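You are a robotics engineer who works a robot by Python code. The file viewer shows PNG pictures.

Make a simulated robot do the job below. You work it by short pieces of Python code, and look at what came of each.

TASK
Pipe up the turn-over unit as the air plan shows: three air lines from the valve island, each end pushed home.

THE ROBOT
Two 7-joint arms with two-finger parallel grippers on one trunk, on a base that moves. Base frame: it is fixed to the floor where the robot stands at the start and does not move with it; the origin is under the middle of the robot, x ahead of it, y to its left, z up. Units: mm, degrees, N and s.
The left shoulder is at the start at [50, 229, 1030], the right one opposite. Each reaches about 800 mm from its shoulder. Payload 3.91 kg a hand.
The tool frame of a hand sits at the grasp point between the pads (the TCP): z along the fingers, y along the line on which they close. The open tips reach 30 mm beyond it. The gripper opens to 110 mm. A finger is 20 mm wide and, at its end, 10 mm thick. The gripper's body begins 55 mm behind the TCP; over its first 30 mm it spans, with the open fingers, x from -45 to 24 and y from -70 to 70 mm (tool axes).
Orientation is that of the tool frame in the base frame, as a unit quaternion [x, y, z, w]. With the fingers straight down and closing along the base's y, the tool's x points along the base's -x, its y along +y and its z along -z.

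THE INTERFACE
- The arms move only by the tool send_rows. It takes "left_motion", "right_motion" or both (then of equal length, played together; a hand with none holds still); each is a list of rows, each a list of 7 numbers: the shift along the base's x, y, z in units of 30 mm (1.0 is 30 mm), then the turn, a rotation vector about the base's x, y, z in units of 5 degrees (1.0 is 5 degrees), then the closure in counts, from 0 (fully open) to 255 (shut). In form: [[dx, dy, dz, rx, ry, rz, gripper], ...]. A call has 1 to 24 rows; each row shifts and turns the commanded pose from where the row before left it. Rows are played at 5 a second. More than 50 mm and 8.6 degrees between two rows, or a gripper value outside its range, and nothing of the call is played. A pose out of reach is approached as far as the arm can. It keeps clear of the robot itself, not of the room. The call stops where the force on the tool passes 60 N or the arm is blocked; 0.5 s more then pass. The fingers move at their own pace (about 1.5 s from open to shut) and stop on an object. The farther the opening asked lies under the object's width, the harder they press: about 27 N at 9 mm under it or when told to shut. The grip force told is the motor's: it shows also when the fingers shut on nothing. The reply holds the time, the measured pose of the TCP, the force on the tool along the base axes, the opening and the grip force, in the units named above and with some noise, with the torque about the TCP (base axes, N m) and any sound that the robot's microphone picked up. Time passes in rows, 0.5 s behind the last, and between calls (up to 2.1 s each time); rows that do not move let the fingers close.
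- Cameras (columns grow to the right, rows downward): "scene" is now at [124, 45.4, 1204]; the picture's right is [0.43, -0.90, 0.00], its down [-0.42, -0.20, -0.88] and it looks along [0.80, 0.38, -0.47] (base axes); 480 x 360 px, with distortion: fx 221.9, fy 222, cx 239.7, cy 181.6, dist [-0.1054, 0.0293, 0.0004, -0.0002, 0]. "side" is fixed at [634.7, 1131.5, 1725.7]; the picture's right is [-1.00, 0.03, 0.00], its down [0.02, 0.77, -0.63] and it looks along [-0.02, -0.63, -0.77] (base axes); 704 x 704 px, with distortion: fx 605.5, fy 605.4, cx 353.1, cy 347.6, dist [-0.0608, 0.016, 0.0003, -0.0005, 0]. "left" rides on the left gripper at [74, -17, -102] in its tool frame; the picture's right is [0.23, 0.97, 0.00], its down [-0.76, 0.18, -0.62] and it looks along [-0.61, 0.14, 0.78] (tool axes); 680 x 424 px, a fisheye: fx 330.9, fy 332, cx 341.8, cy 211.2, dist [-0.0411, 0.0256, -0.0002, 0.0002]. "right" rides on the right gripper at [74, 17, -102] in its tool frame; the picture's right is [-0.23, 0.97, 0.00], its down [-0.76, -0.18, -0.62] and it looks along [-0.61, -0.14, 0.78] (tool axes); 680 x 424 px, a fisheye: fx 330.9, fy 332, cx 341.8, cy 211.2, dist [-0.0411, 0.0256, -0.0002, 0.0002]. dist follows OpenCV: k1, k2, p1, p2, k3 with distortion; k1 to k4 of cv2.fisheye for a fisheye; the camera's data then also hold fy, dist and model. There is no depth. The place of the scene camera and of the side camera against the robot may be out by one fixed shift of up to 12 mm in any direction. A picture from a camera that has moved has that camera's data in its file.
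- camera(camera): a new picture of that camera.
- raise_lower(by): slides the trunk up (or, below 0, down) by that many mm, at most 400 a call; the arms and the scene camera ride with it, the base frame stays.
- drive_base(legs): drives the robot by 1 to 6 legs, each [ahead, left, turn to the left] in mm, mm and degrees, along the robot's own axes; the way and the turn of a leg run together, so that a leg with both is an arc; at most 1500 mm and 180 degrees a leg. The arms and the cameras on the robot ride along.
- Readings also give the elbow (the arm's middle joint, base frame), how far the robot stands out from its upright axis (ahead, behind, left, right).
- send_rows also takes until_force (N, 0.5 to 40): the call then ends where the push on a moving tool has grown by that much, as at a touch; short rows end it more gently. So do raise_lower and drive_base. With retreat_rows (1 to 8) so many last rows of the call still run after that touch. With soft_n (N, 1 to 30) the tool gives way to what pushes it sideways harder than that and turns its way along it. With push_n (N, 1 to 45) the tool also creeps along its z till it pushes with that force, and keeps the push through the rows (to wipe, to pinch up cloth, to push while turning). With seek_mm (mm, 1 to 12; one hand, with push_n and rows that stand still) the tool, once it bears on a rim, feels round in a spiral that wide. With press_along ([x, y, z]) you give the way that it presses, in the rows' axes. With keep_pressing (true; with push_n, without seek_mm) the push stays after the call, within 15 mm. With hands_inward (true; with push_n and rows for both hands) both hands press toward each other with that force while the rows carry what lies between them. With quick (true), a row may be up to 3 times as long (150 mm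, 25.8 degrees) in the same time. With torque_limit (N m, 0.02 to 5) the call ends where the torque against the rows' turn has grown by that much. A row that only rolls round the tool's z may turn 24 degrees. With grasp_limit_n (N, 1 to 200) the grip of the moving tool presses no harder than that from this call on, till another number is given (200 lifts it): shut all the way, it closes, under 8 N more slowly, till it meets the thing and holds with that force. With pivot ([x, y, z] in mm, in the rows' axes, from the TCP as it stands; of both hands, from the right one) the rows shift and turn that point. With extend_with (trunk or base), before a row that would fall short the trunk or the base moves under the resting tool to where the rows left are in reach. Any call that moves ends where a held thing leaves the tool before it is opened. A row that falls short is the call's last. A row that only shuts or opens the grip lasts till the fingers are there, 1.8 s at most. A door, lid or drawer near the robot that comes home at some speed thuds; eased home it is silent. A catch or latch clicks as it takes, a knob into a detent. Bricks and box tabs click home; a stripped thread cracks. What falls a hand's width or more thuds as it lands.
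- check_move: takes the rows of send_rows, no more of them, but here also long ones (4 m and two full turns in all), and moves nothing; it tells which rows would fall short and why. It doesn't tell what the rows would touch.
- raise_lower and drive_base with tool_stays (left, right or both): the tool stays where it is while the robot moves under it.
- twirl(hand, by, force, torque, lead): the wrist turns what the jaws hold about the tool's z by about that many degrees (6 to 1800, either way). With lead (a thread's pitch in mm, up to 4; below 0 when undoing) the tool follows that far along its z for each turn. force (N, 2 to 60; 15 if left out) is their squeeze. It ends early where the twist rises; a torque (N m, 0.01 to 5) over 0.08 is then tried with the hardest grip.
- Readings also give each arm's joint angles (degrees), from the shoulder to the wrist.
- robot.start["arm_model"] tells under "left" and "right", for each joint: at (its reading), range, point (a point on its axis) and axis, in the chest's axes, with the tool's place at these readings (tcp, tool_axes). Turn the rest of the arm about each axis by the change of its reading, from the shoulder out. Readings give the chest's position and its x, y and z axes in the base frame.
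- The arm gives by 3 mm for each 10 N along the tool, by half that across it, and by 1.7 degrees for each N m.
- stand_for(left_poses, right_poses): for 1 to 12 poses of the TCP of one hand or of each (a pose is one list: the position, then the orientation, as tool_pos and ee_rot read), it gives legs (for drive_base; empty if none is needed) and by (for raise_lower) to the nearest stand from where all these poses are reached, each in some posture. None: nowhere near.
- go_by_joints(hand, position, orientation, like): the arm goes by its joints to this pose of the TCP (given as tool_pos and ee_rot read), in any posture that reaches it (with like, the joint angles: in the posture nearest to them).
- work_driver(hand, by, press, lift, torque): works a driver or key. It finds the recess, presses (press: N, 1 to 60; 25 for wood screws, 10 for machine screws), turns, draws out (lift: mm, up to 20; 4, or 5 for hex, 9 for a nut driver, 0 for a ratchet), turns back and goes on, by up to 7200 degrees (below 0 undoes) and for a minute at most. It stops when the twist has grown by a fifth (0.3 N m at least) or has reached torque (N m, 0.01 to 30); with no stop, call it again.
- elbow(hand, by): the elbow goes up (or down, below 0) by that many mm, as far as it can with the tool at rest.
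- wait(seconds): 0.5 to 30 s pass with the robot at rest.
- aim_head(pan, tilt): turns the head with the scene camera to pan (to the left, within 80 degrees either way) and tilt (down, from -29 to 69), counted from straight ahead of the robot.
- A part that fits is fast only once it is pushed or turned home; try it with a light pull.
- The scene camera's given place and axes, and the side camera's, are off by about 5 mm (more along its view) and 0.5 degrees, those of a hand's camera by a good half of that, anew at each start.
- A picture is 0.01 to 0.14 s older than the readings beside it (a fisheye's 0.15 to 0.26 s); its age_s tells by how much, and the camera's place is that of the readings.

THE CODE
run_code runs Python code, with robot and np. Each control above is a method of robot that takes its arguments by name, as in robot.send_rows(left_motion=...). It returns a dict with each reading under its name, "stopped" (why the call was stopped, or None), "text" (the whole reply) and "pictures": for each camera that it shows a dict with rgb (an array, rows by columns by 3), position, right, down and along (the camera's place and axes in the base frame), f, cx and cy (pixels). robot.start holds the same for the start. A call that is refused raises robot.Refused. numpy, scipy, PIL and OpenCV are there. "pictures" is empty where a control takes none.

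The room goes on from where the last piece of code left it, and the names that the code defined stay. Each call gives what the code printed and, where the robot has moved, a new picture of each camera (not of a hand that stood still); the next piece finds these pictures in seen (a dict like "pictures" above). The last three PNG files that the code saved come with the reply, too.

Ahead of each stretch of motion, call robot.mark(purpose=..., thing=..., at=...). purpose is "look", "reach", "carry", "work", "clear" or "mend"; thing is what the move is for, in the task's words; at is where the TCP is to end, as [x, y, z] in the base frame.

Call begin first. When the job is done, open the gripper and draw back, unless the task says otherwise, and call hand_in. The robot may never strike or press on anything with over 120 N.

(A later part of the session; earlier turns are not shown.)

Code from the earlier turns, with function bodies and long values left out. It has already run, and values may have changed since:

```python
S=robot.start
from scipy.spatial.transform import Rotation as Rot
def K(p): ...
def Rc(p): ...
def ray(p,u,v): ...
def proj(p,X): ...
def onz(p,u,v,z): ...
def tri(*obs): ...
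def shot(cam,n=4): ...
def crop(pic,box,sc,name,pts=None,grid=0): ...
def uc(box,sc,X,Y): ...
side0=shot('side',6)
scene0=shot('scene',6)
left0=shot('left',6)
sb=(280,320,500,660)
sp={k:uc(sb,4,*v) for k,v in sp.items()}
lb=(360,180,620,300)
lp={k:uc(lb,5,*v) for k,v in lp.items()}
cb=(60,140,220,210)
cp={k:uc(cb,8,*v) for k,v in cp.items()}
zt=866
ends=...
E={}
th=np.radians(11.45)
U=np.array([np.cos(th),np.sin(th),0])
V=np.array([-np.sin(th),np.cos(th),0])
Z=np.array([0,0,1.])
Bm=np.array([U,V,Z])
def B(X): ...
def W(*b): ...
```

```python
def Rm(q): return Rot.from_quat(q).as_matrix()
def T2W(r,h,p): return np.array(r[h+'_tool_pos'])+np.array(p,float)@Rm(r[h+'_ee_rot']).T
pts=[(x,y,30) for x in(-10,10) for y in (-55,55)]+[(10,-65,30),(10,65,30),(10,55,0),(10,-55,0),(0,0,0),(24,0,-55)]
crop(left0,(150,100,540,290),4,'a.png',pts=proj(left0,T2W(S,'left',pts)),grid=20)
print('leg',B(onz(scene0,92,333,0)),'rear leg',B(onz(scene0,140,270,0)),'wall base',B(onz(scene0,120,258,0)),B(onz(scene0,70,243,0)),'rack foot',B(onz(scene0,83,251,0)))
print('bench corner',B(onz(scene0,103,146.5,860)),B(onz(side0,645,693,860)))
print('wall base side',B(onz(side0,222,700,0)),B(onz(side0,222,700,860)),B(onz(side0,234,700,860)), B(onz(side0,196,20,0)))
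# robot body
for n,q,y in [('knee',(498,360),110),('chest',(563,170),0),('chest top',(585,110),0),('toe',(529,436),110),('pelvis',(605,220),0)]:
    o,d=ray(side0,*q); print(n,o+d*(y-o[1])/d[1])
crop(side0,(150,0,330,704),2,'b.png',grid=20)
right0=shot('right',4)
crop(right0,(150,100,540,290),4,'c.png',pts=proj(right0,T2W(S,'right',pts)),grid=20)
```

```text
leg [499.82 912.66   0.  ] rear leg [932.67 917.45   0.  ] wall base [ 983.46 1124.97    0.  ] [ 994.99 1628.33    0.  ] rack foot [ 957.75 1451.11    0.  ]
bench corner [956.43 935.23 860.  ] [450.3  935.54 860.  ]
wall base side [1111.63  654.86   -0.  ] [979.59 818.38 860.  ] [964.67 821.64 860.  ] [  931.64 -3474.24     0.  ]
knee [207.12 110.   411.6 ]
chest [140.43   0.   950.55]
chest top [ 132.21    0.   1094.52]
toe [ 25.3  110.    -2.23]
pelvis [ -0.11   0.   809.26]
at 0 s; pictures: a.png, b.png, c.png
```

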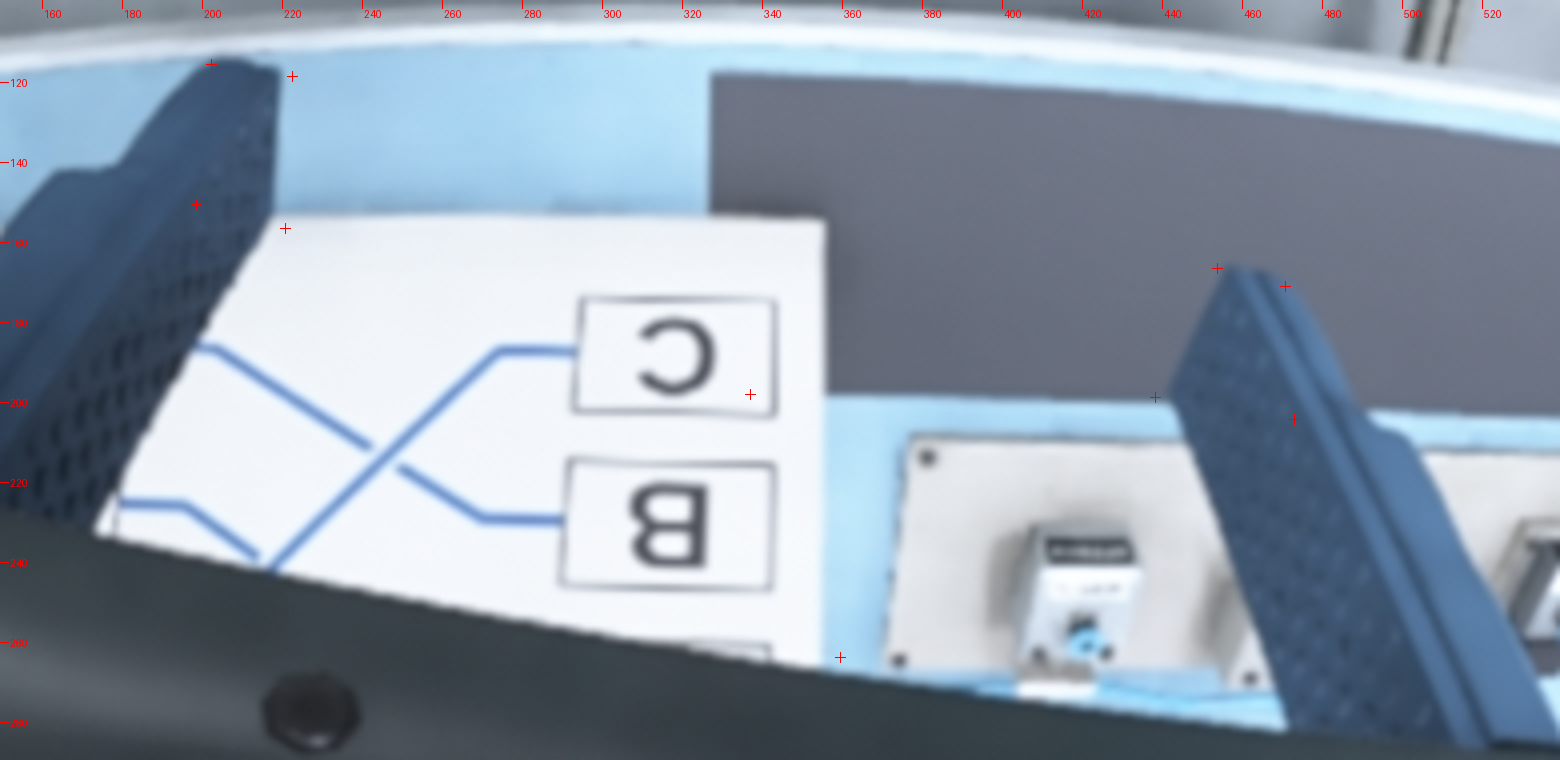

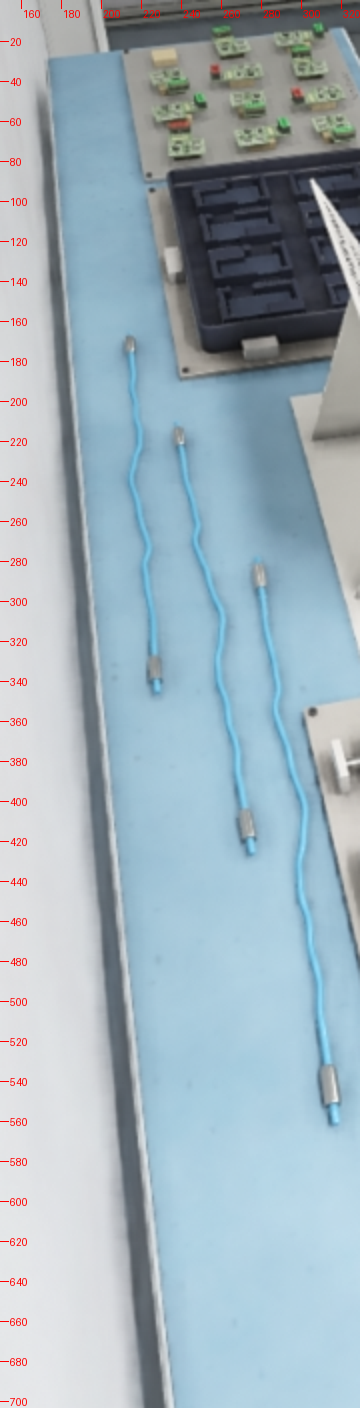

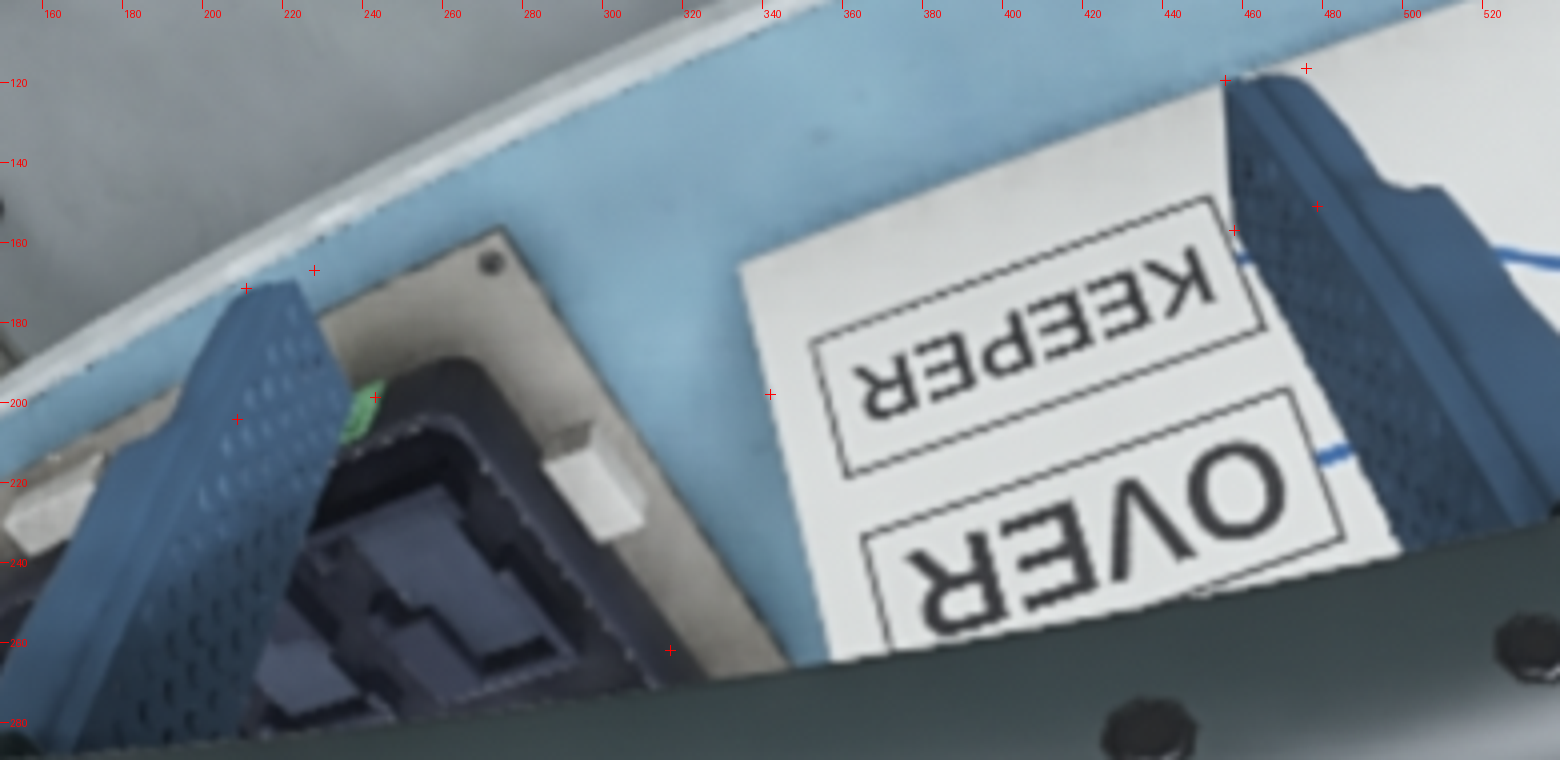

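```python
from scipy.optimize import least_squares
AM=S['arm_model']
def fk(h,q,allp=False):
    m=AM[h]; R=np.eye(3); t=np.zeros(3); P=[]
    for i in range(7):
        a=np.array(m['axis'][i]);a=a/np.linalg.norm(a);p=np.array(m['point'][i])
        P.append(R@p+t)
        Ri=Rot.from_rotvec(a*np.radians(q[i]-m['at'][i])).as_matrix()
        t=R@(p-Ri@p)+t; R=R@Ri
    out=(R@np.array(m['tcp'])+t, R@np.array(m['tool_axes']).T)
    return out+(np.array(P),) if allp else out
def ik(h,p,R,q0,w=0.02):
    rg=np.array(AM[h]['range'])
    def f(q):
        a,b=fk(h,q); return np.r_[a-p,Rot.from_matrix(b@R.T).as_rotvec()*300,w*(q-q0)]
    s=least_squares(f,np.clip(q0,rg[:,0]+1,rg[:,1]-1),bounds=(rg[:,0],rg[:,1]),max_nfev=60)
    return s.x,np.linalg.norm(s.fun[:6])
def frame(z,x):
    z=np.array(z,float);z/=np.linalg.norm(z);x=np.array(x,float);x=x-z*(x@z);x/=np.linalg.norm(x)
    return np.array([x,np.cross(z,x),z]).T
PHI=20
def Rpick(a,phi=PHI):  # a: world dir of stub tip (horizontal)
    a=np.array(a,float);a/=np.linalg.norm(a);f=np.radians(phi)
    return frame(-Z*np.cos(f)+a*np.sin(f),-a)
def Rins(yaw,phi=PHI): # yaw from +u, ccw
    hh=U*np.cos(np.radians(yaw))+V*np.sin(np.radians(yaw));f=np.radians(phi)
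    return frame(hh*np.cos(f)-Z*np.sin(f),Z)
def test(h,stand,pb,R,seeds=None):
    su,sv,sz,hd=stand; c=W(su,sv,sz); Rc_=Rot.from_euler('z',th+np.radians(hd)).as_matrix()
    p=Rc_.T@(W(pb)-R[:,2]*24-c); Rr=Rc_.T@R
    rg=np.array(AM[h]['range']); out=[]
    rng=np.random.default_rng(0)
    for i in range(10):
        q0=rg.mean(1)+rng.uniform(-.3,.3,7)*(rg[:,1]-rg[:,0])
        q,e=ik(h,p,Rr,q0)
        if e<1.5:
            P=fk(h,q,True)[2]; out.append((round(float(np.min(np.minimum(q-rg[:,0],rg[:,1]-q)))),q.round().tolist(),B(Rc_@P[3]+c).round().tolist()))
    out.sort(key=lambda o:-o[0]); return out[:2]
print('fence',B(onz(side0,532,214,0)),B(onz(side0,660,412,0)))
for h in('left','right'):
    print(h,'zero pose',fk(h,np.zeros(7),True))
st=(290,600,1150,0)
for n,h,pb,R in [('1a','left',(826,641,866),Rpick(V)),('drag','left',(840,990,900),Rpick(V)),('1b','right',(830,480,866),Rpick(-V)),('1b','right',(850,350,866),Rpick(-V)),('C','left',(708,650,930),Rins(-35)),('H','right',(708,529,930),Rins(35)),('A','left',(708,733,930),Rins(-35)),('K','right',(708,372,930),Rins(10))]:
    print(n,test(h,st,pb,R))
```

```text
fence [-437.43 -978.37    0.  ] [-434.6   120.12    0.  ]
left zero pose (array([  50.15,  229.01, -799.98]), array([[-1., -0.,  0.],
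       [-0.,  1., -0.],
       [-0., -0., -1.]]), array([[  50.  ,  164.6 ,    0.  ],
       [  50.  ,  229.  ,    0.  ],
       [  50.03,  228.99,  -93.01],
       [  70.06,  229.03, -310.01],
       [  50.04,  229.02, -405.97],
       [  50.08,  228.98, -609.98],
       [  50.11,  228.98, -664.98]]))
right zero pose (array([  50.03, -229.03, -800.03]), array([[-1., -0., -0.],
       [-0.,  1., -0.],
       [ 0., -0., -1.]]), array([[  50.  , -164.6 ,    0.  ],
       [  50.  , -229.  ,    0.  ],
       [  50.05, -229.01,  -93.01],
       [  70.  , -229.  , -310.02],
       [  49.98, -228.94, -406.01],
       [  49.94, -229.02, -610.03],
       [  49.98, -229.03, -665.03]]))
1a [(21, [88.0, -2.0, -106.0, 56.0, -93.0, 93.0, -32.0], [649.0, 801.0, 1136.0]), (17, [98.0, -6.0, -125.0, 56.0, -73.0, 82.0, -34.0], [645.0, 779.0, 1180.0])]
drag [(30, [98.0, 44.0, -113.0, 74.0, 83.0, -85.0, 121.0], [573.0, 1033.0, 1175.0]), (29, [97.0, 45.0, -111.0, 74.0, -98.0, 86.0, -60.0], [572.0, 1034.0, 1172.0])]
1b [(25, [91.0, 11.0, -108.0, 68.0, -93.0, 90.0, -34.0], [648.0, 328.0, 1148.0]), (21, [101.0, 6.0, -126.0, 68.0, -77.0, 79.0, -34.0], [647.0, 352.0, 1195.0])]
1b [(27, [97.0, 25.0, -120.0, 71.0, 91.0, -81.0, 135.0], [627.0, 255.0, 1177.0]), (27, [90.0, 28.0, -107.0, 71.0, -99.0, 88.0, -45.0], [623.0, 243.0, 1145.0])]
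C [(7, [81.0, 48.0, -118.0, 137.0, -19.0, -57.0, -81.0], [556.0, 1048.0, 1106.0]), (7, [18.0, 44.0, -51.0, 137.0, -0.0, -49.0, -136.0], [424.0, 1031.0, 930.0])]
H [(6, [77.0, 55.0, -115.0, 138.0, -20.0, -52.0, -84.0], [528.0, 129.0, 1099.0]), (6, [-14.0, -12.0, -6.0, 138.0, -153.0, 67.0, -36.0], [285.0, 435.0, 851.0])]
A [(5, [68.0, 71.0, -105.0, 139.0, -22.0, -37.0, -88.0], [448.0, 1116.0, 1101.0]), (5, [-12.0, -6.0, 7.0, 139.0, -139.0, 71.0, -39.0], [293.0, 798.0, 844.0])]
K [(0, [60.0, 78.0, -101.0, 144.0, -25.0, -59.0, -81.0], [411.0, 72.0, 1105.0]), (0, [-14.0, -23.0, 19.0, 144.0, -152.0, 67.0, -42.0], [288.0, 486.0, 866.0])]
at 0 s; pictures: none, as the robot has not moved
```

```python
ps=[robot.camera(camera='left')['pictures']['left'] for i in range(4)]
print([p['position'] for p in ps],[p['along'] for p in ps])
def drive_to(u,v,hd=0,r=None):
    r=r or last
    x,y,h=r['robot x, y, heading']; tgt=W(u,v,0)[:2]; dh=np.degrees(th)+hd-h
    a=np.radians(h+dh/2); d=tgt-np.array([x,y])
    return robot.drive_base(legs=[[float(d[0]*np.cos(a)+d[1]*np.sin(a)),float(-d[0]*np.sin(a)+d[1]*np.cos(a)),float(dh)]])
def rep(r,hands=('left','right')):
    global last
    last=r
    print('t',r['t'],'stopped',r['stopped'],'base',B([*r['robot x, y, heading'][:2],0])[:2],round(r['robot x, y, heading'][2]-np.degrees(th),1),'chest',B(r['chest position']))
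    for h in hands:
        print(' ',h,'tcp',B(r[h+'_tool_pos']),'F',B(r[h+'_force']),'M',B(r[h+'_wrist_torque']),'w',r[h+'_grip_width'],r[h+'_grasp_force'],'elbow',B(r[h+'_elbow']).round(),'q',np.round(r[h+'_joint angles']))
    known=tuple(S.keys())
    for l in r['text'].split('\n'):
        if l.split(':')[0] not in known: print('  >',l)
    return r
robot.mark(purpose='reach',thing='first air line',at=W(826,641,890).tolist())
rep(robot.raise_lower(by=150))
rep(drive_to(310,655))
rep(robot.aim_head(pan=0,tilt=50))
```

```text
[array([ 235.3,  265.2, 1313.3]), array([ 235.3,  265.2, 1313.3]), array([ 235.3,  265.2, 1313.3]), array([ 235.3,  265.2, 1313.3])] [array([ 0.61,  0.14, -0.78]), array([ 0.61,  0.14, -0.78]), array([ 0.61,  0.14, -0.78]), array([ 0.61,  0.14, -0.78])]
t 2.4 stopped None base [ 3.09 -1.85] -11.6 chest [  -0.06    0.22 1181.5 ]
  left tcp [ 358.55  214.19 1360.4 ] F [0.96 0.21 0.8 ] M [ 0.01 -0.   -0.01] w 110.0 0.0 elbow [ 164.  402. 1419.] q [  -4.  137.   44.   92.  -36.  113. -144.]
  right tcp [ 402.66 -106.55 1278.3 ] F [ 0.57 -0.22  0.1 ] M [-0.01 -0.02 -0.02] w 110.1 0.2 elbow [ 256. -333. 1335.] q [ 119.   12.  -76.   75.  -65.  115. -108.]
t 12.9 stopped stopped in leg 1: the robot was blocked (the scanner: something stands in the base's way); the commanded pose is now the measured one base [296.07 639.15] -0.3 chest [ 295.82  638.89 1180.  ]
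  left tcp [ 606.56  918.27 1360.4 ] F [ 0.75  0.16 -0.2 ] M [ 0.03 -0.01  0.01] w 110.0 0.0 elbow [ 383. 1068. 1419.] q [  -4.  138.   44.   92.  -36.  113. -144.]
  right tcp [ 711.98  610.1  1278.9 ] F [ 0.1   0.49 -0.3 ] M [-0.   -0.01 -0.02] w 110.1 0.1 elbow [ 612.  362. 1335.] q [ 119.   12.  -76.   75.  -65.  115. -108.]
  > stops so far: 1
  > stopped in leg 1: the robot was blocked (the scanner: something stands in the base's way); the commanded pose is now the measured one
t 14.2 stopped None base [296.07 639.15] -0.3 chest [ 295.82  638.89 1180.  ]
  left tcp [ 606.56  918.27 1360.4 ] F [-0.35 -0.74  0.1 ] M [-0.03  0.01 -0.02] w 110.0 0.0 elbow [ 383. 1068. 1419.] q [  -4.  138.   44.   92.  -36.  113. -144.]
  right tcp [ 711.98  610.1  1278.9 ] F [ 0.28  0.35 -0.2 ] M [-0.01  0.    0.02] w 110.1 0.0 elbow [ 612.  362. 1335.] q [ 119.   12.  -76.   75.  -65.  115. -108.]
  > stops so far: 1
at 14 s; pictures: scene, right, left, side
```

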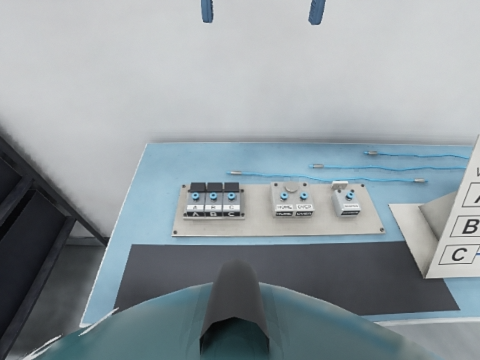

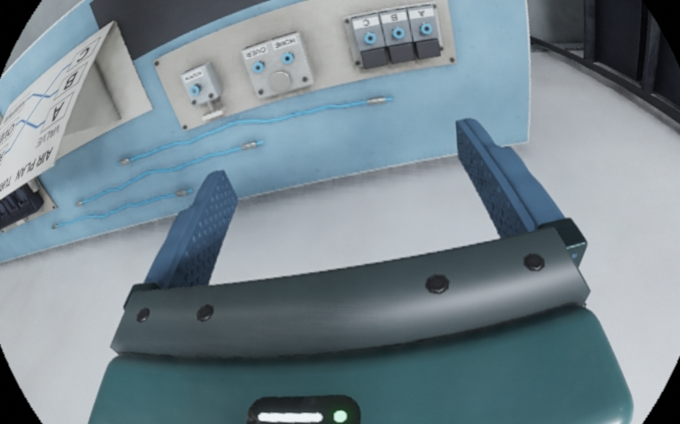

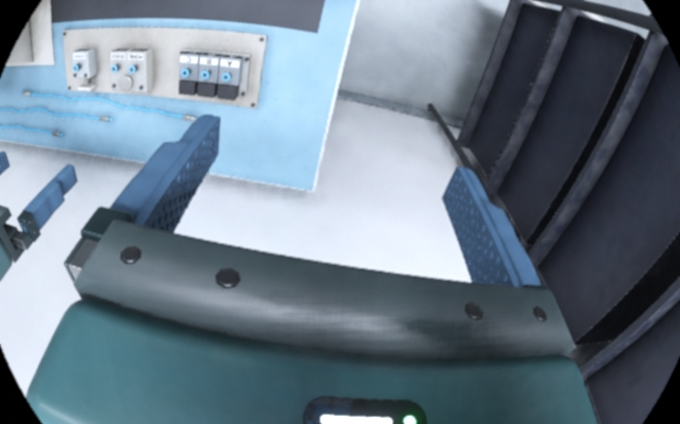

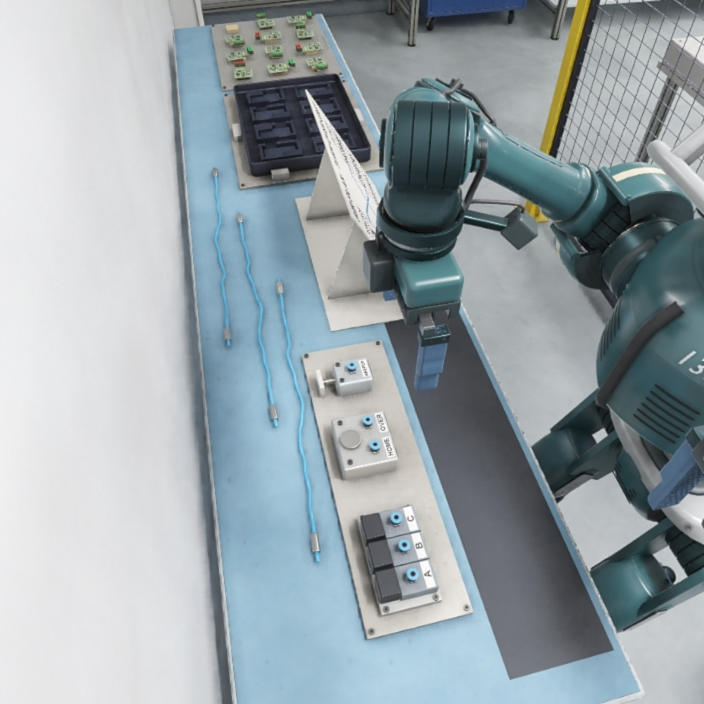

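```python
left1=shot('left',5); right1=shot('right',5); scene1=shot('scene',5)
PT={'K':W(709.9,372.3,914),'O':W(709,482.6,914),'H':W(708.4,528.8,914),'C':W(708.1,650.6,914),'B':W(708,691.8,914),'A':W(707.9,733,914),
's1':W(642.4,294,865),'s2':W(777.6,294.5,865),'s3':W(640.7,778.9,865),'s4':W(775.2,779.2,865)}
crop(right1,(140,0,470,160),4.5,'a.png',pts=proj(right1,list(PT.values())),grid=20)
crop(left1,(10,20,280,150),5.5,'b.png',pts=proj(left1,list(PT.values())),grid=20)
crop(scene1,(160,135,440,245),5.5,'c.png',pts=proj(scene1,list(PT.values())),grid=20)
print('rack foot',B(onz(left1,430,105,0)),B(onz(scene1,106,245,0)))
```

```text
rack foot [ 951.39 1424.05    0.  ] [ 986.35 1501.51    0.  ]
at 14 s; pictures: a.png, b.png, c.png
```

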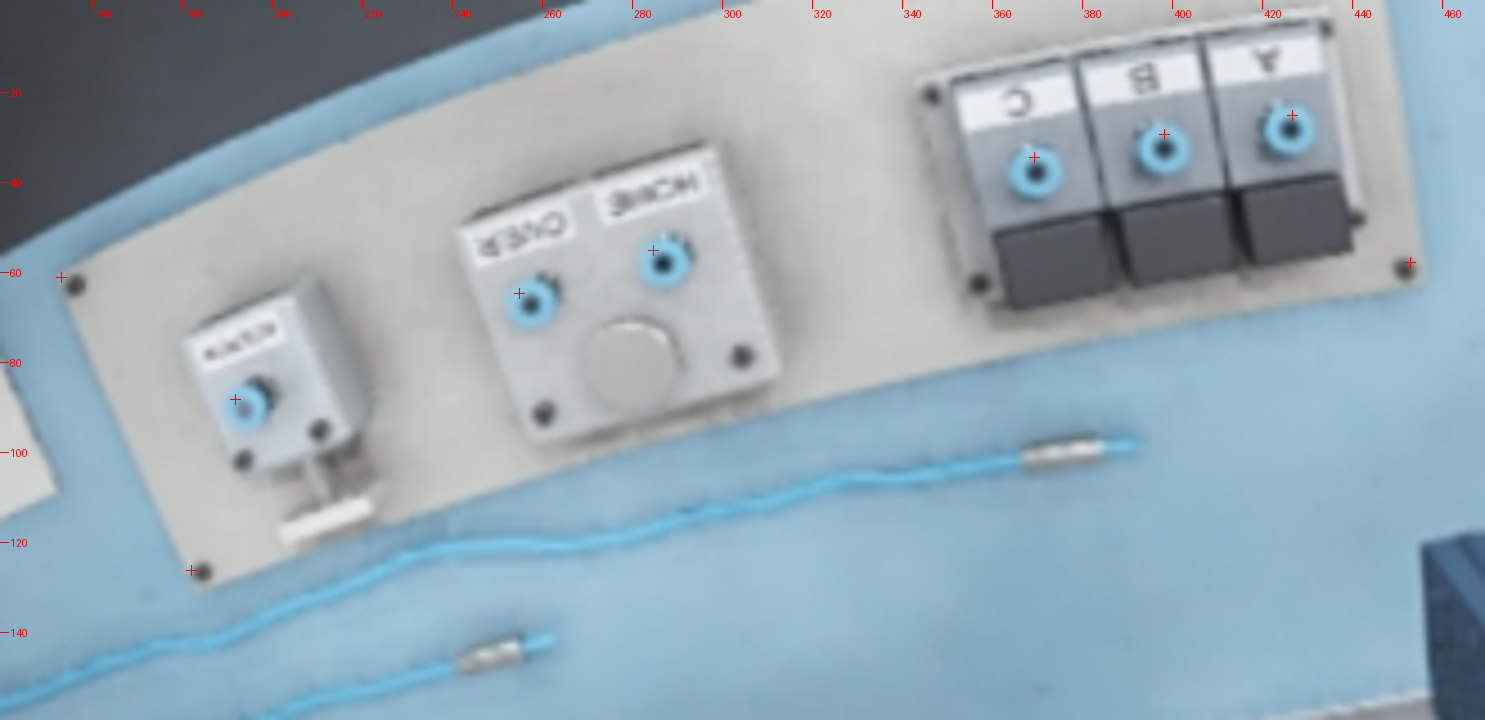

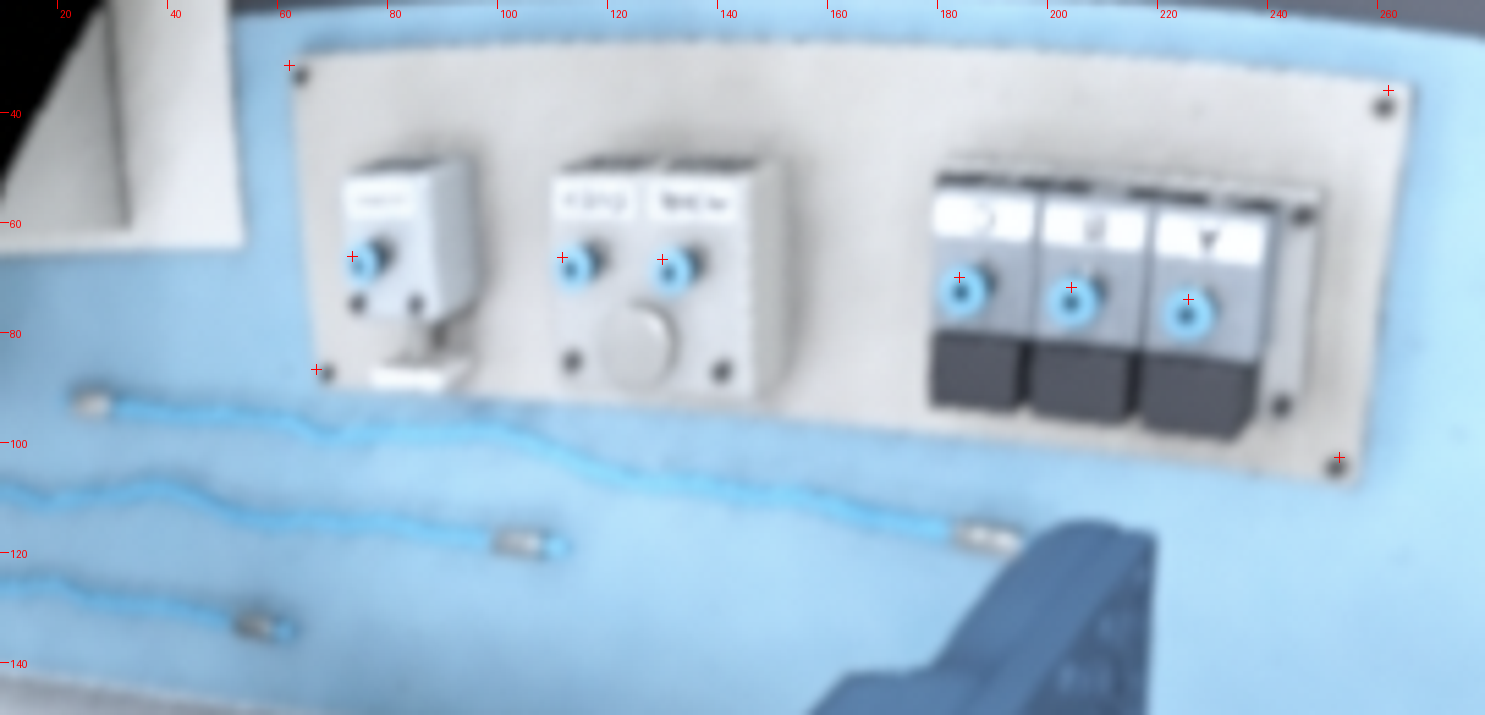

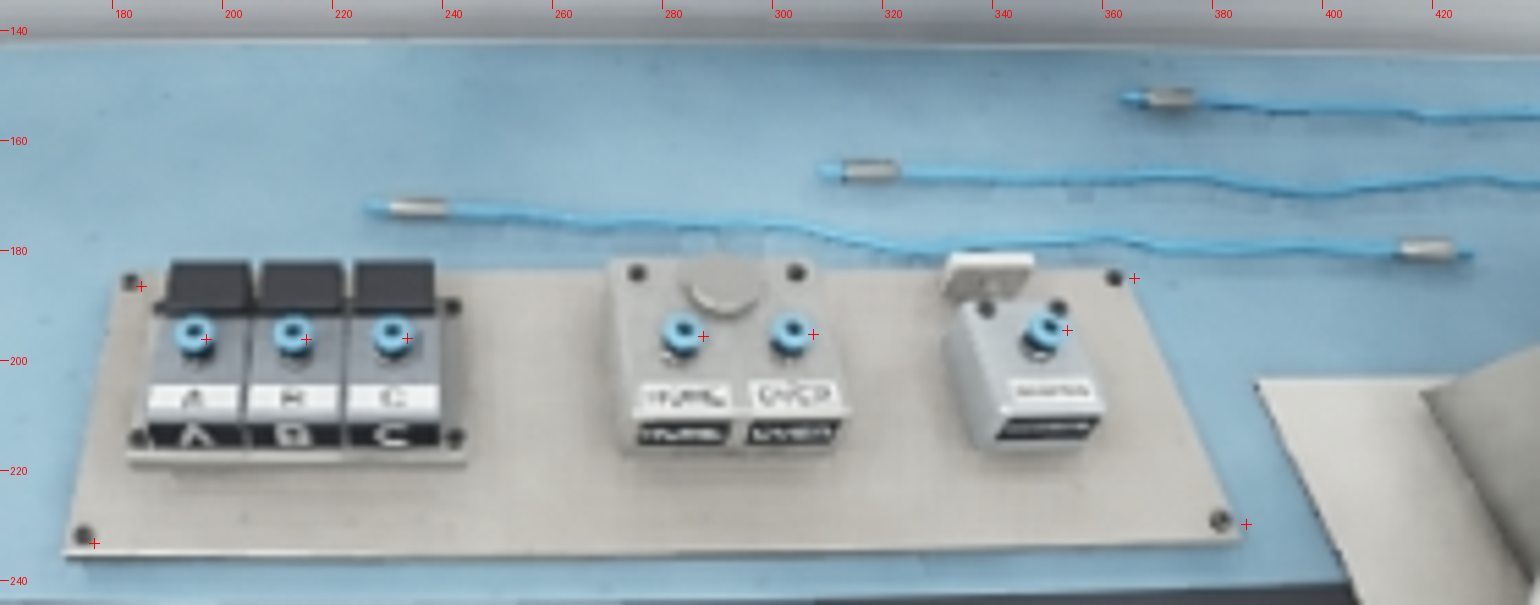

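```python
def blob(p,uv,r=2.5,it=4):
    g=p['rgb'].astype(float)[...,1:].mean(2); u,v=uv
    yy,xx=np.mgrid[0:g.shape[0],0:g.shape[1]]
    for i in range(it):
        y0,y1,x0,x1=max(int(v-r-3),0),int(v+r+4),max(int(u-r-3),0),int(u+r+4)
        G=g[y0:y1,x0:x1];X=xx[y0:y1,x0:x1];Y=yy[y0:y1,x0:x1]
        m=np.hypot(X-u,Y-v)<=r
        t=G[m].min()+0.65*(G[m].max()-G[m].min()); w=np.clip(t-G,0,None)*m
        u,v=(w*X).sum()/w.sum(),(w*Y).sum()/w.sum()
    return (u,v)
VIEWS={}; OBS=[]
def addview(n,p,cam,obs,r=None,sig=0.3):
    VIEWS[n]=(p,cam)
    for k,uv in obs.items():
        q=blob(p,uv,r) if r else uv
        OBS.append((n,k,np.array(q),sig))
b=(140,0,470,160)
addview('r1',right1,'right',{k:uc(b,4.5,*v) for k,v in {'K':(244,408),'O':(531,304),'H':(663,263),'C':(1036,172),'B':(1164,148),'A':(1291,129),'s1':(76,285),'s2':(202,572),'s4':(1405,268),'t1':(742,356),'t2':(543,413),'k1':(320,430),'k2':(243,460),'v1':(932,94),'v2':(980,283)}.items() if k!='K'},3)
b=(10,20,280,150)
addview('l1',left1,'left',{k:uc(b,5.5,*v) for k,v in {'C':(961,292),'B':(1071,302),'A':(1187,314),'s1':(301,76),'s2':(326,373),'s3':(1384,106),'s4':(1336,467),'t1':(722,371),'t2':(572,361),'k1':(416,304),'k2':(357,304),'v3':(1303,214),'v4':(1281,405)}.items()},2.3)
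b=(160,135,440,245)
addview('c1',scene1,'scene',{k:uc(b,5.5,*v) for k,v in {'K':(1049,326),'O':(794,328),'H':(683,330),'C':(392,332),'B':(293,332),'A':(194,333),'s1':(1220,520),'s2':(1114,277),'s3':(83,535),'s4':(130,281),'t1':(637,273),'t2':(796,273),'k1':(986,308),'v1':(455,437),'v2':(453,306)}.items()},1.9)
o=dict(sp); o.update({k:uc(sb,4,*v) for k,v in {'t1':(281,568),'t2':(240,411),'k1':(248,240),'k2':(231,178),'v3':(624,1107),'v4':(425,1156)}.items()})
addview('sd',side0,'side',o,3,0.2)
addview('l0',left0,'left',{k:lp[k] for k in['s1','s2','s3']},2.3,0.4)
addview('c0',scene0,'scene',{k:cp[k] for k in['s1','s3']},1.6,0.4)
def corr(p,d):
    q=dict(p); R=Rc(p); q['position']=np.array(p['position'])+R@d[:3]
    R2=R@Rot.from_rotvec(np.radians(d[3:])).as_matrix(); q['right'],q['down'],q['along']=R2.T; return q
CAL={c:np.zeros(6) for c in['left','right','scene','side']}
PRI={'left':[2,2,2.5,.25,.25,.25],'right':[2,2,2.5,.25,.25,.25],'scene':[7,7,8,.5,.5,.5],'side':[7,7,9,.5,.5,.5]}
VD={}
EXTRA=[]
def bundle(verbose=True):
    ks=sorted({o[1] for o in OBS}); vs=list(VIEWS); cs=list(CAL)
    for k in ks:
        if k not in PT: PT[k]=tri(*[(corr(VIEWS[o[0]][0],CAL[VIEWS[o[0]][1]]),*o[2]) for o in OBS if o[1]==k])[0]
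    x0=np.r_[np.concatenate([PT[k] for k in ks]),np.concatenate([CAL[c] for c in cs]),np.concatenate([VD.get(v,np.zeros(6)) for v in vs])]
    nk=len(ks)*3
    def un(x): return dict(zip(ks,x[:nk].reshape(-1,3))),dict(zip(cs,x[nk:nk+24].reshape(-1,6))),dict(zip(vs,x[nk+24:].reshape(-1,6)))
    def f(x,ret=False):
        P,C,D=un(x); res=[];info={}
        for v in vs:
            p,c=VIEWS[v]; ob=[o for o in OBS if o[0]==v]; q=corr(p,C[c]+D[v])
            e=np.atleast_2d(proj(q,[P[o[1]] for o in ob]))-np.array([o[2] for o in ob]); info[v]=e
            res.append((e/np.array([o[3] for o in ob])[:,None]).ravel())
            res.append(D[v]/(np.array([.5,.5,.5,.08,.08,.08])*(0.01 if c=='side' else 1)))
        for c in cs: res.append(C[c]/PRI[c])
        for g in EXTRA: res.append(np.atleast_1d(g(P,C)))
        return info if ret else np.concatenate(res)
    s=least_squares(f,x0,loss='soft_l1',f_scale=2,x_scale='jac')
    P,C,D=un(s.x); PT.update(P);CAL.update(C);VD.update(D)
    if verbose:
        cov=np.linalg.inv(s.jac.T@s.jac); sd=np.sqrt(np.diag(cov))
        for i,k in enumerate(ks): print(k,B(P[k]),sd[3*i:3*i+3])
        for c in cs: print(c,C[c])
        for v,e in f(s.x,True).items(): print(v,'rms',round(float(np.sqrt((e**2).mean())),2),'max',round(float(abs(e).max()),2),D[v])
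bundle()
```

```text
A [713.11 732.99 912.64] [2.02 1.79 2.25]
B [713.27 692.12 912.5 ] [2.01 1.8  2.22]
C [713.51 651.1  912.37] [2.   1.82 2.19]
H [713.85 530.61 912.19] [1.99 1.89 2.19]
K [714.38 373.4  912.12] [2.03 2.09 2.28]
O [714.07 484.8  912.17] [1.99 1.94 2.2 ]
k1 [735.26 390.5  897.65] [2.04 2.05 2.25]
k2 [735.45 356.59 897.09] [2.06 2.21 2.48]
s1 [647.91 296.4  860.75] [2.07 2.01 2.04]
s2 [781.49 296.42 860.24] [2.15 2.13 2.24]
s3 [645.95 778.47 862.43] [2.06 1.81 2.32]
s4 [779.53 778.81 861.67] [2.19 1.89 2.44]
t1 [755.76 543.38 896.52] [2.04 1.93 2.21]
t2 [756.05 471.67 896.41] [2.04 1.99 2.22]
v1 [685.98 625.44 874.3 ] [2.12 1.88 2.85]
v2 [755.3  625.84 873.46] [2.27 1.93 3.05]
v3 [685.1  758.59 874.41] [2.06 1.86 2.75]
v4 [754.7  758.74 874.07] [2.13 1.88 2.75]
left [ 0.9   0.14 -0.87  0.04  0.03 -0.07]
right [ 0.02  0.01 -1.19 -0.06  0.04  0.11]
scene [ 3.55 -1.86  2.9  -0.26  0.18 -0.15]
side [-4.59  3.65  8.05 -0.08  0.01 -0.03]
r1 rms 0.07 max 0.14 [ 0.    0.   -0.05 -0.01  0.    0.01]
l1 rms 0.06 max 0.16 [ 0.05 -0.05 -0.06  0.02  0.01 -0.01]
c1 rms 0.07 max 0.17 [ 0.06 -0.12  0.05  0.02  0.03 -0.01]
sd rms 0.03 max 0.05 [-0.  0.  0. -0.  0. -0.]
l0 rms 0.09 max 0.15 [ 0.01  0.06  0.03 -0.02 -0.01  0.  ]
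c0 rms 0.18 max 0.32 [-0.04  0.11 -0.04 -0.03 -0.02  0.  ]
at 14 s; pictures: none, as the robot has not moved
```

```python
EXTRA.append(lambda P,C: np.r_[[P[k][2]-P['s1'][2] for k in['s2','s3','s4']],[P[k][2]-P['A'][2] for k in 'BC'],P['H'][2]-P['O'][2],P['t1'][2]-P['t2'][2]]/0.1)
bundle()
def cp_(p,cam): return corr(p,CAL[cam])
r1=cp_(right1,'right'); sd=cp_(side0,'side'); c1=cp_(scene1,'scene'); l1=cp_(left1,'left')
b=(140,0,470,160)
for n,rp,sq in [('1a',[(1141,444),(1103,448),(1022,457)],ends['1a']),('2a',[(556,643),(522,650),(457,664)],ends['2a'])]:
    for a_,s_ in zip(rp,sq):
        X,e=tri((r1,*uc(b,4.5,*a_)),(sd,*s_)); print(n,B(X),e, B(onz(r1,*uc(b,4.5,*a_),863)),B(onz(sd,*s_,863)))
for k,v in ends.items(): print(k,[B(onz(sd,*q,863)).round(1).tolist() for q in v])
crop(right1,(350,85,410,115),20,'a.png',grid=5)
```

```text
A [713.82 732.24 912.09] [1.87 1.69 1.98]
B [713.94 691.35 912.09] [1.87 1.68 1.98]
C [714.14 650.3  912.09] [1.87 1.67 1.98]
H [714.36 529.77 912.26] [1.9  1.7  2.07]
K [714.73 372.62 912.65] [1.99 1.94 2.22]
O [714.53 483.91 912.26] [1.92 1.73 2.07]
k1 [735.65 389.66 898.14] [1.99 1.88 2.19]
k2 [735.8  355.78 897.68] [2.02 2.06 2.4 ]
s1 [648.22 295.56 861.26] [2.03 1.89 1.97]
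s2 [781.79 295.7  861.25] [2.13 1.96 1.97]
s3 [646.66 777.7  861.27] [1.93 1.74 1.97]
s4 [780.4  778.   861.26] [1.97 1.79 1.97]
t1 [756.33 542.48 896.6 ] [1.93 1.72 2.08]
t2 [756.54 470.74 896.6 ] [1.96 1.76 2.08]
v1 [686.6  624.57 873.98] [2.01 1.71 2.75]
v2 [755.98 624.93 873.2 ] [2.15 1.75 2.95]
v3 [685.84 757.82 873.67] [1.92 1.78 2.52]
v4 [755.53 757.91 873.48] [1.94 1.79 2.52]
left [ 1.22  0.11 -0.77 -0.01 -0.07 -0.12]
right [-0.14  0.21 -1.13 -0.11 -0.03  0.11]
scene [ 3.67 -1.63  3.11 -0.21  0.25 -0.22]
side [-4.72  4.08  7.54 -0.01 -0.01  0.08]
r1 rms 0.08 max 0.15 [-0.01  0.01 -0.04 -0.01 -0.    0.01]
l1 rms 0.07 max 0.19 [ 0.09 -0.09 -0.07  0.03  0.02  0.  ]
c1 rms 0.07 max 0.13 [ 0.08 -0.12  0.05  0.03  0.03  0.  ]
sd rms 0.03 max 0.09 [-0.  0.  0. -0. -0.  0.]
l0 rms 0.13 max 0.17 [-0.01  0.09  0.04 -0.03 -0.02 -0.02]
c0 rms 0.12 max 0.23 [-0.06  0.11 -0.03 -0.03 -0.03 -0.01]
1a [832.45 669.27 859.19] [0.7, 0.7] [830.46 669.41 863.  ] [833.04 670.15 863.  ]
1a [831.21 654.86 859.67] [0.9, 0.9] [829.21 655.29 863.  ] [831.96 655.43 863.  ]
1a [829.44 624.51 857.66] [1.3, 1.3] [826.46 625.39 863.  ] [830.46 625.73 863.  ]
2a [858.32 430.17 858.29] [0.2, 0.2] [856.49 431.72 863.  ] [858.16 433.43 863.  ]
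2a [858.01 414.69 857.18] [0.0, 0.0] [855.54 417.07 863.  ] [857.98 418.48 863.  ]
2a [857.08 384.37 856.54] [1.0, 1.0] [853.76 388.29 863.  ] [857.44 387.78 863.  ]
1a [[833.0, 670.1, 863.0], [832.0, 655.4, 863.0], [830.5, 625.7, 863.0]]
1b [[801.8, 88.9, 863.0], [801.8, 99.2, 863.0], [804.0, 130.3, 863.0]]
2a [[858.2, 433.4, 863.0], [858.0, 418.5, 863.0], [857.4, 387.8, 863.0]]
2b [[858.9, -149.6, 863.0], [858.3, -138.4, 863.0], [858.1, -107.6, 863.0]]
3a [[917.3, 243.1, 863.0], [916.7, 227.2, 863.0], [916.1, 197.1, 863.0]]
3b [[897.1, -339.9, 863.0], [897.2, -329.1, 863.0], [898.0, -297.2, 863.0]]
at 14 s; pictures: a.png
```

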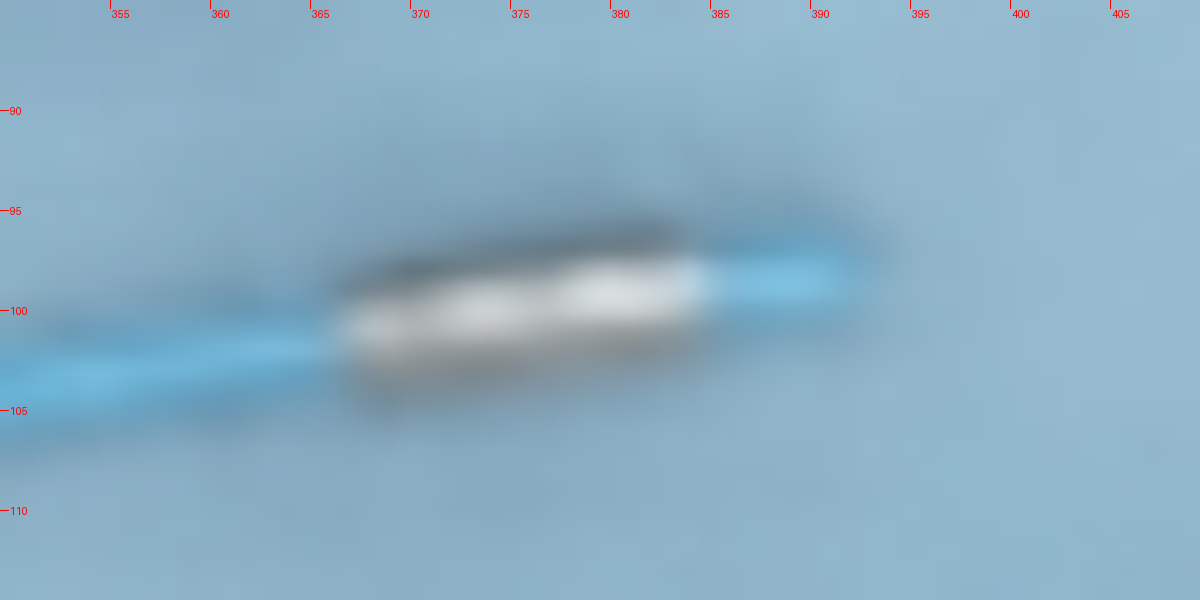

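```python
from scipy.spatial.transform import Slerp
from scipy.interpolate import PchipInterpolator
PHI=15; ZG=27.3
def Rpick(a,phi=PHI):
    a=np.array(a,float);a[2]=0;a/=np.linalg.norm(a);f=np.radians(phi)
    return frame(-Z*np.cos(f)+a*np.sin(f),-a)
def Rins(yaw,phi=PHI):
    hh=U*np.cos(np.radians(yaw))+V*np.sin(np.radians(yaw));f=np.radians(phi)
    return frame(hh*np.cos(f)-Z*np.sin(f),Z)
def cnt(w): return float(np.clip(255*(1-w/110),0,255))
GR={'left':0.,'right':0.}
def cur(h): return np.array(last[h+'_tool_pos'],float),Rm(last[h+'_ee_rot'])
def path(h,wps,n,g=None,start=None,ease=True):
    # wps: list of (pos,R or None,frac); smooth path, n rows
    p0,R0=start or cur(h)
    ps=[p0];Rs=[R0];fs=[0]
    for w in wps:
        ps.append(np.array(w[0],float));Rs.append(w[1] if w[1] is not None else Rs[-1]);fs.append(w[2] if len(w)>2 else 1)
    pi=PchipInterpolator(fs,np.array(ps)); sl=Slerp(fs,Rot.from_matrix(np.array(Rs)))
    t=np.linspace(0,1,n+1)
    if ease: t=0.5*t+0.5*(3*t**2-2*t**3)
    t=np.clip(t,0,1); P=pi(t);Q=sl(t); rows=[]
    for i in range(n):
        gi=GR[h] if g is None else g
        rows.append([*((P[i+1]-P[i])/30),*(np.degrees((Q[i+1]*Q[i].inv()).as_rotvec())/5),gi])
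    return np.array(rows).tolist()
def mx(rows):
    a=np.array(rows); return round(np.linalg.norm(a[:,:3],axis=1).max()*30,1),round(np.linalg.norm(a[:,3:6],axis=1).max()*5,1)
def send(left=None,right=None,**kw):
    if left is not None: kw['left_motion']=left
    if right is not None: kw['right_motion']=right
    r=robot.send_rows(**kw)
    if left is not None: GR['left']=left[-1][6]
    if right is not None: GR['right']=right[-1][6]
    return rep(r,[h for h,m in(('left',left),('right',right)) if m is not None])
def check(left=None,right=None):
    kw={}
    if left is not None: kw['left_motion']=left; print('L',mx(left))
    if right is not None: kw['right_motion']=right; print('R',mx(right))
    print(robot.check_move(**kw)['text'])
a1=W(2.8,44.7,0); R1=Rpick(a1); s1=W(830.8,639.5,860); g1=s1-R1[:,2]*ZG
L=path('left',[(W(740,780,1120),Slerp([0,1],Rot.from_matrix([cur('left')[1],R1]))(.6).as_matrix(),.55),(g1+Z*45,R1)],24,cnt(30))
Rr=path('right',[(W(740,400,1220),None,.45),(W(760,370,1140),Rpick(-V))],24,cnt(30))
Rr=path('right',[(W(735,400,1230),Slerp([0,1],Rot.from_matrix([cur('right')[1],Rpick(-V)]))(.5).as_matrix(),.5),(W(760,370,1140),Rpick(-V))],24,cnt(30))
check(L,Rr)
```

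```text
L (np.float64(29.1), np.float64(5.0))
R (np.float64(22.5), np.float64(4.7))
left hand would fall short: row 14, 15, 16, 17, 18, 19, 20, 21, 22, 23, 24 (row 14: joint 1, 2 at its end (1 is at the shoulder); short by 27.0 mm and 4.0 degrees; another posture of the arm reaches the last pose; with extend_with the robot looks for a place from which the rows are in reach)
at 14 s; pictures: scene, side
```

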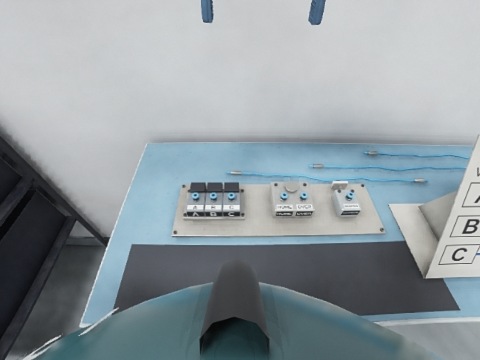

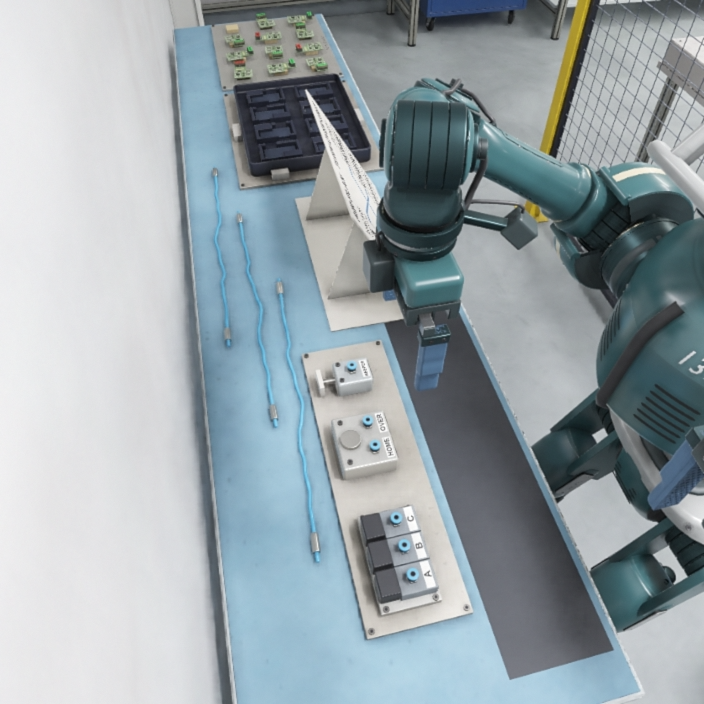

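```python
def chest(r=None):
    r=r or last; return np.array(r['chest position']),np.array(r['chest axes']).T
def ikw(h,p,R,q0,r=None):
    c,Rc_=chest(r); return ik(h,Rc_.T@(p-c),Rc_.T@R,np.array(q0,float))
def fkw(h,q,r=None):
    c,Rc_=chest(r); p,R,P=fk(h,q,True); return Rc_@p+c,Rc_@R,P@Rc_.T+c
print(last['chest axes'])
q0=np.array(last['left_joint angles'])
for tgt in [g1+Z*45,g1+Z*130+V*30-U*15]:
    q1,e=ikw('left',tgt,R1,[90,10,-106,70,-93,93,-35]); print(q1.round(),e)
for t in np.linspace(0,1,11):
    p,R,P=fkw('left',q0+(q1-q0)*t); print(round(t,1),B(p).round(),B(R[:,2]),'elbow',B(P[3]).round(),'wrist',B(P[5]).round())
```

```text
[[0.9815, 0.1916, 0.0], [-0.1916, 0.9815, 0.0], [0.0, 0.0, 1.0]]
[  89.   -4. -103.   54.  -92.   91.  -35.] 0.005093174533431657
[ 98.   4. -99.  67. -87.  98. -32.] 0.0012989697182037932
0.0 [ 605.  918. 1361.] [ 0. -0. -1.] elbow [ 381. 1066. 1416.] wrist [ 605.  918. 1551.]
0.1 [ 608. 1017. 1342.] [ 0.09 -0.19 -0.98] elbow [ 348. 1118. 1363.] wrist [ 591. 1053. 1527.]
0.2 [ 614. 1090. 1287.] [ 0.14 -0.37 -0.92] elbow [ 336. 1155. 1296.] wrist [ 587. 1160. 1462.]
0.3 [ 636. 1123. 1210.] [ 0.14 -0.52 -0.84] elbow [ 349. 1175. 1226.] wrist [ 609. 1222. 1370.]
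0.4 [ 674. 1108. 1131.] [ 0.08 -0.64 -0.77] elbow [ 386. 1175. 1163.] wrist [ 660. 1229. 1276.]
0.5 [ 721. 1051. 1067.] [-0.04 -0.69 -0.72] elbow [ 442. 1157. 1118.] wrist [ 729. 1182. 1203.]
0.6 [ 763.  965. 1026.] [-0.18 -0.66 -0.73] elbow [ 506. 1121. 1096.] wrist [ 798. 1091. 1163.]
0.7 [ 790.  868. 1006.] [-0.3  -0.54 -0.79] elbow [ 569. 1071. 1100.] wrist [ 846.  970. 1156.]
0.8 [ 801.  779. 1000.] [-0.33 -0.32 -0.89] elbow [ 619. 1009. 1127.] wrist [ 863.  839. 1169.]
0.9 [ 806.  710. 1003.] [-0.22 -0.04 -0.97] elbow [ 649.  940. 1170.] wrist [ 849.  716. 1188.]
1.0 [ 815.  662. 1016.] [ 0.02  0.26 -0.97] elbow [ 656.  869. 1220.] wrist [ 812.  613. 1200.]
at 14 s; pictures: none, as the robot has not moved
```

```python
def quat(R): return Rot.from_matrix(R).as_quat().tolist()
robot.mark(purpose='reach',thing='first air line, right end',at=W(760,370,1140).tolist())
Rr=path('right',[(W(735,420,1235),Slerp([0,1],Rot.from_matrix([cur('right')[1],Rpick(-V)]))(.5).as_matrix(),.55),(W(760,370,1140),Rpick(-V))],16,cnt(30))
print(mx(Rr))
send(left=[[0,0,0,0,0,0,cnt(30)]]*16,right=Rr)
tgt=g1+Z*100+V*15-U*8
q1,e=ikw('left',tgt,R1,[90,10,-106,70,-93,93,-35])
robot.mark(purpose='reach',thing='first air line, left end',at=g1.tolist())
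try:
    rep(robot.go_by_joints(hand='left',position=tgt.tolist(),orientation=quat(R1),like=q1.tolist()))
except robot.Refused as ex: print('refused',ex)
```

```text
(np.float64(26.9), np.float64(7.7))
t 17.8 stopped None base [296.07 639.15] -0.3 chest [ 295.82  638.89 1179.7 ]
  left tcp [ 606.87  918.3  1360.1 ] F [ 0.65  0.68 -0.1 ] M [0. 0. 0.] w 30.4 0.1 elbow [ 383. 1068. 1419.] q [  -4.  138.   44.   92.  -36.  113. -144.]
  right tcp [ 759.19  369.14 1139.1 ] F [ 0.02 -0.41  0.9 ] M [-0.01  0.01  0.03] w 30.0 0.1 elbow [ 537.  218. 1330.] q [ 130.   41. -120.   96.  -72.   97.  -45.]
  > left joints allow a turn about the tool's z of: [30.0, -320.0]
  > right joints allow a turn about the tool's z of: [220.0, -130.0]
  > stops so far: 1
t 23.7 stopped None base [296.07 639.15] -0.3 chest [ 296.89  638.67 1179.5 ]
  left tcp [822.17 646.86 986.7 ] F [ 0.61 -0.53  0.2 ] M [-0.01  0.01  0.03] w 30.4 0.0 elbow [ 657.  850. 1201.] q [  95.    1. -100.   63.  -89.   96.  -32.]
  right tcp [ 758.68  370.16 1139.8 ] F [-0.   -0.51 -0.5 ] M [-0.02  0.01 -0.01] w 30.0 0.1 elbow [ 533.  221. 1334.] q [ 131.   41. -121.   96.  -71.   97.  -45.]
  > stops so far: 1
at 24 s; pictures: scene, right, left, side
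```

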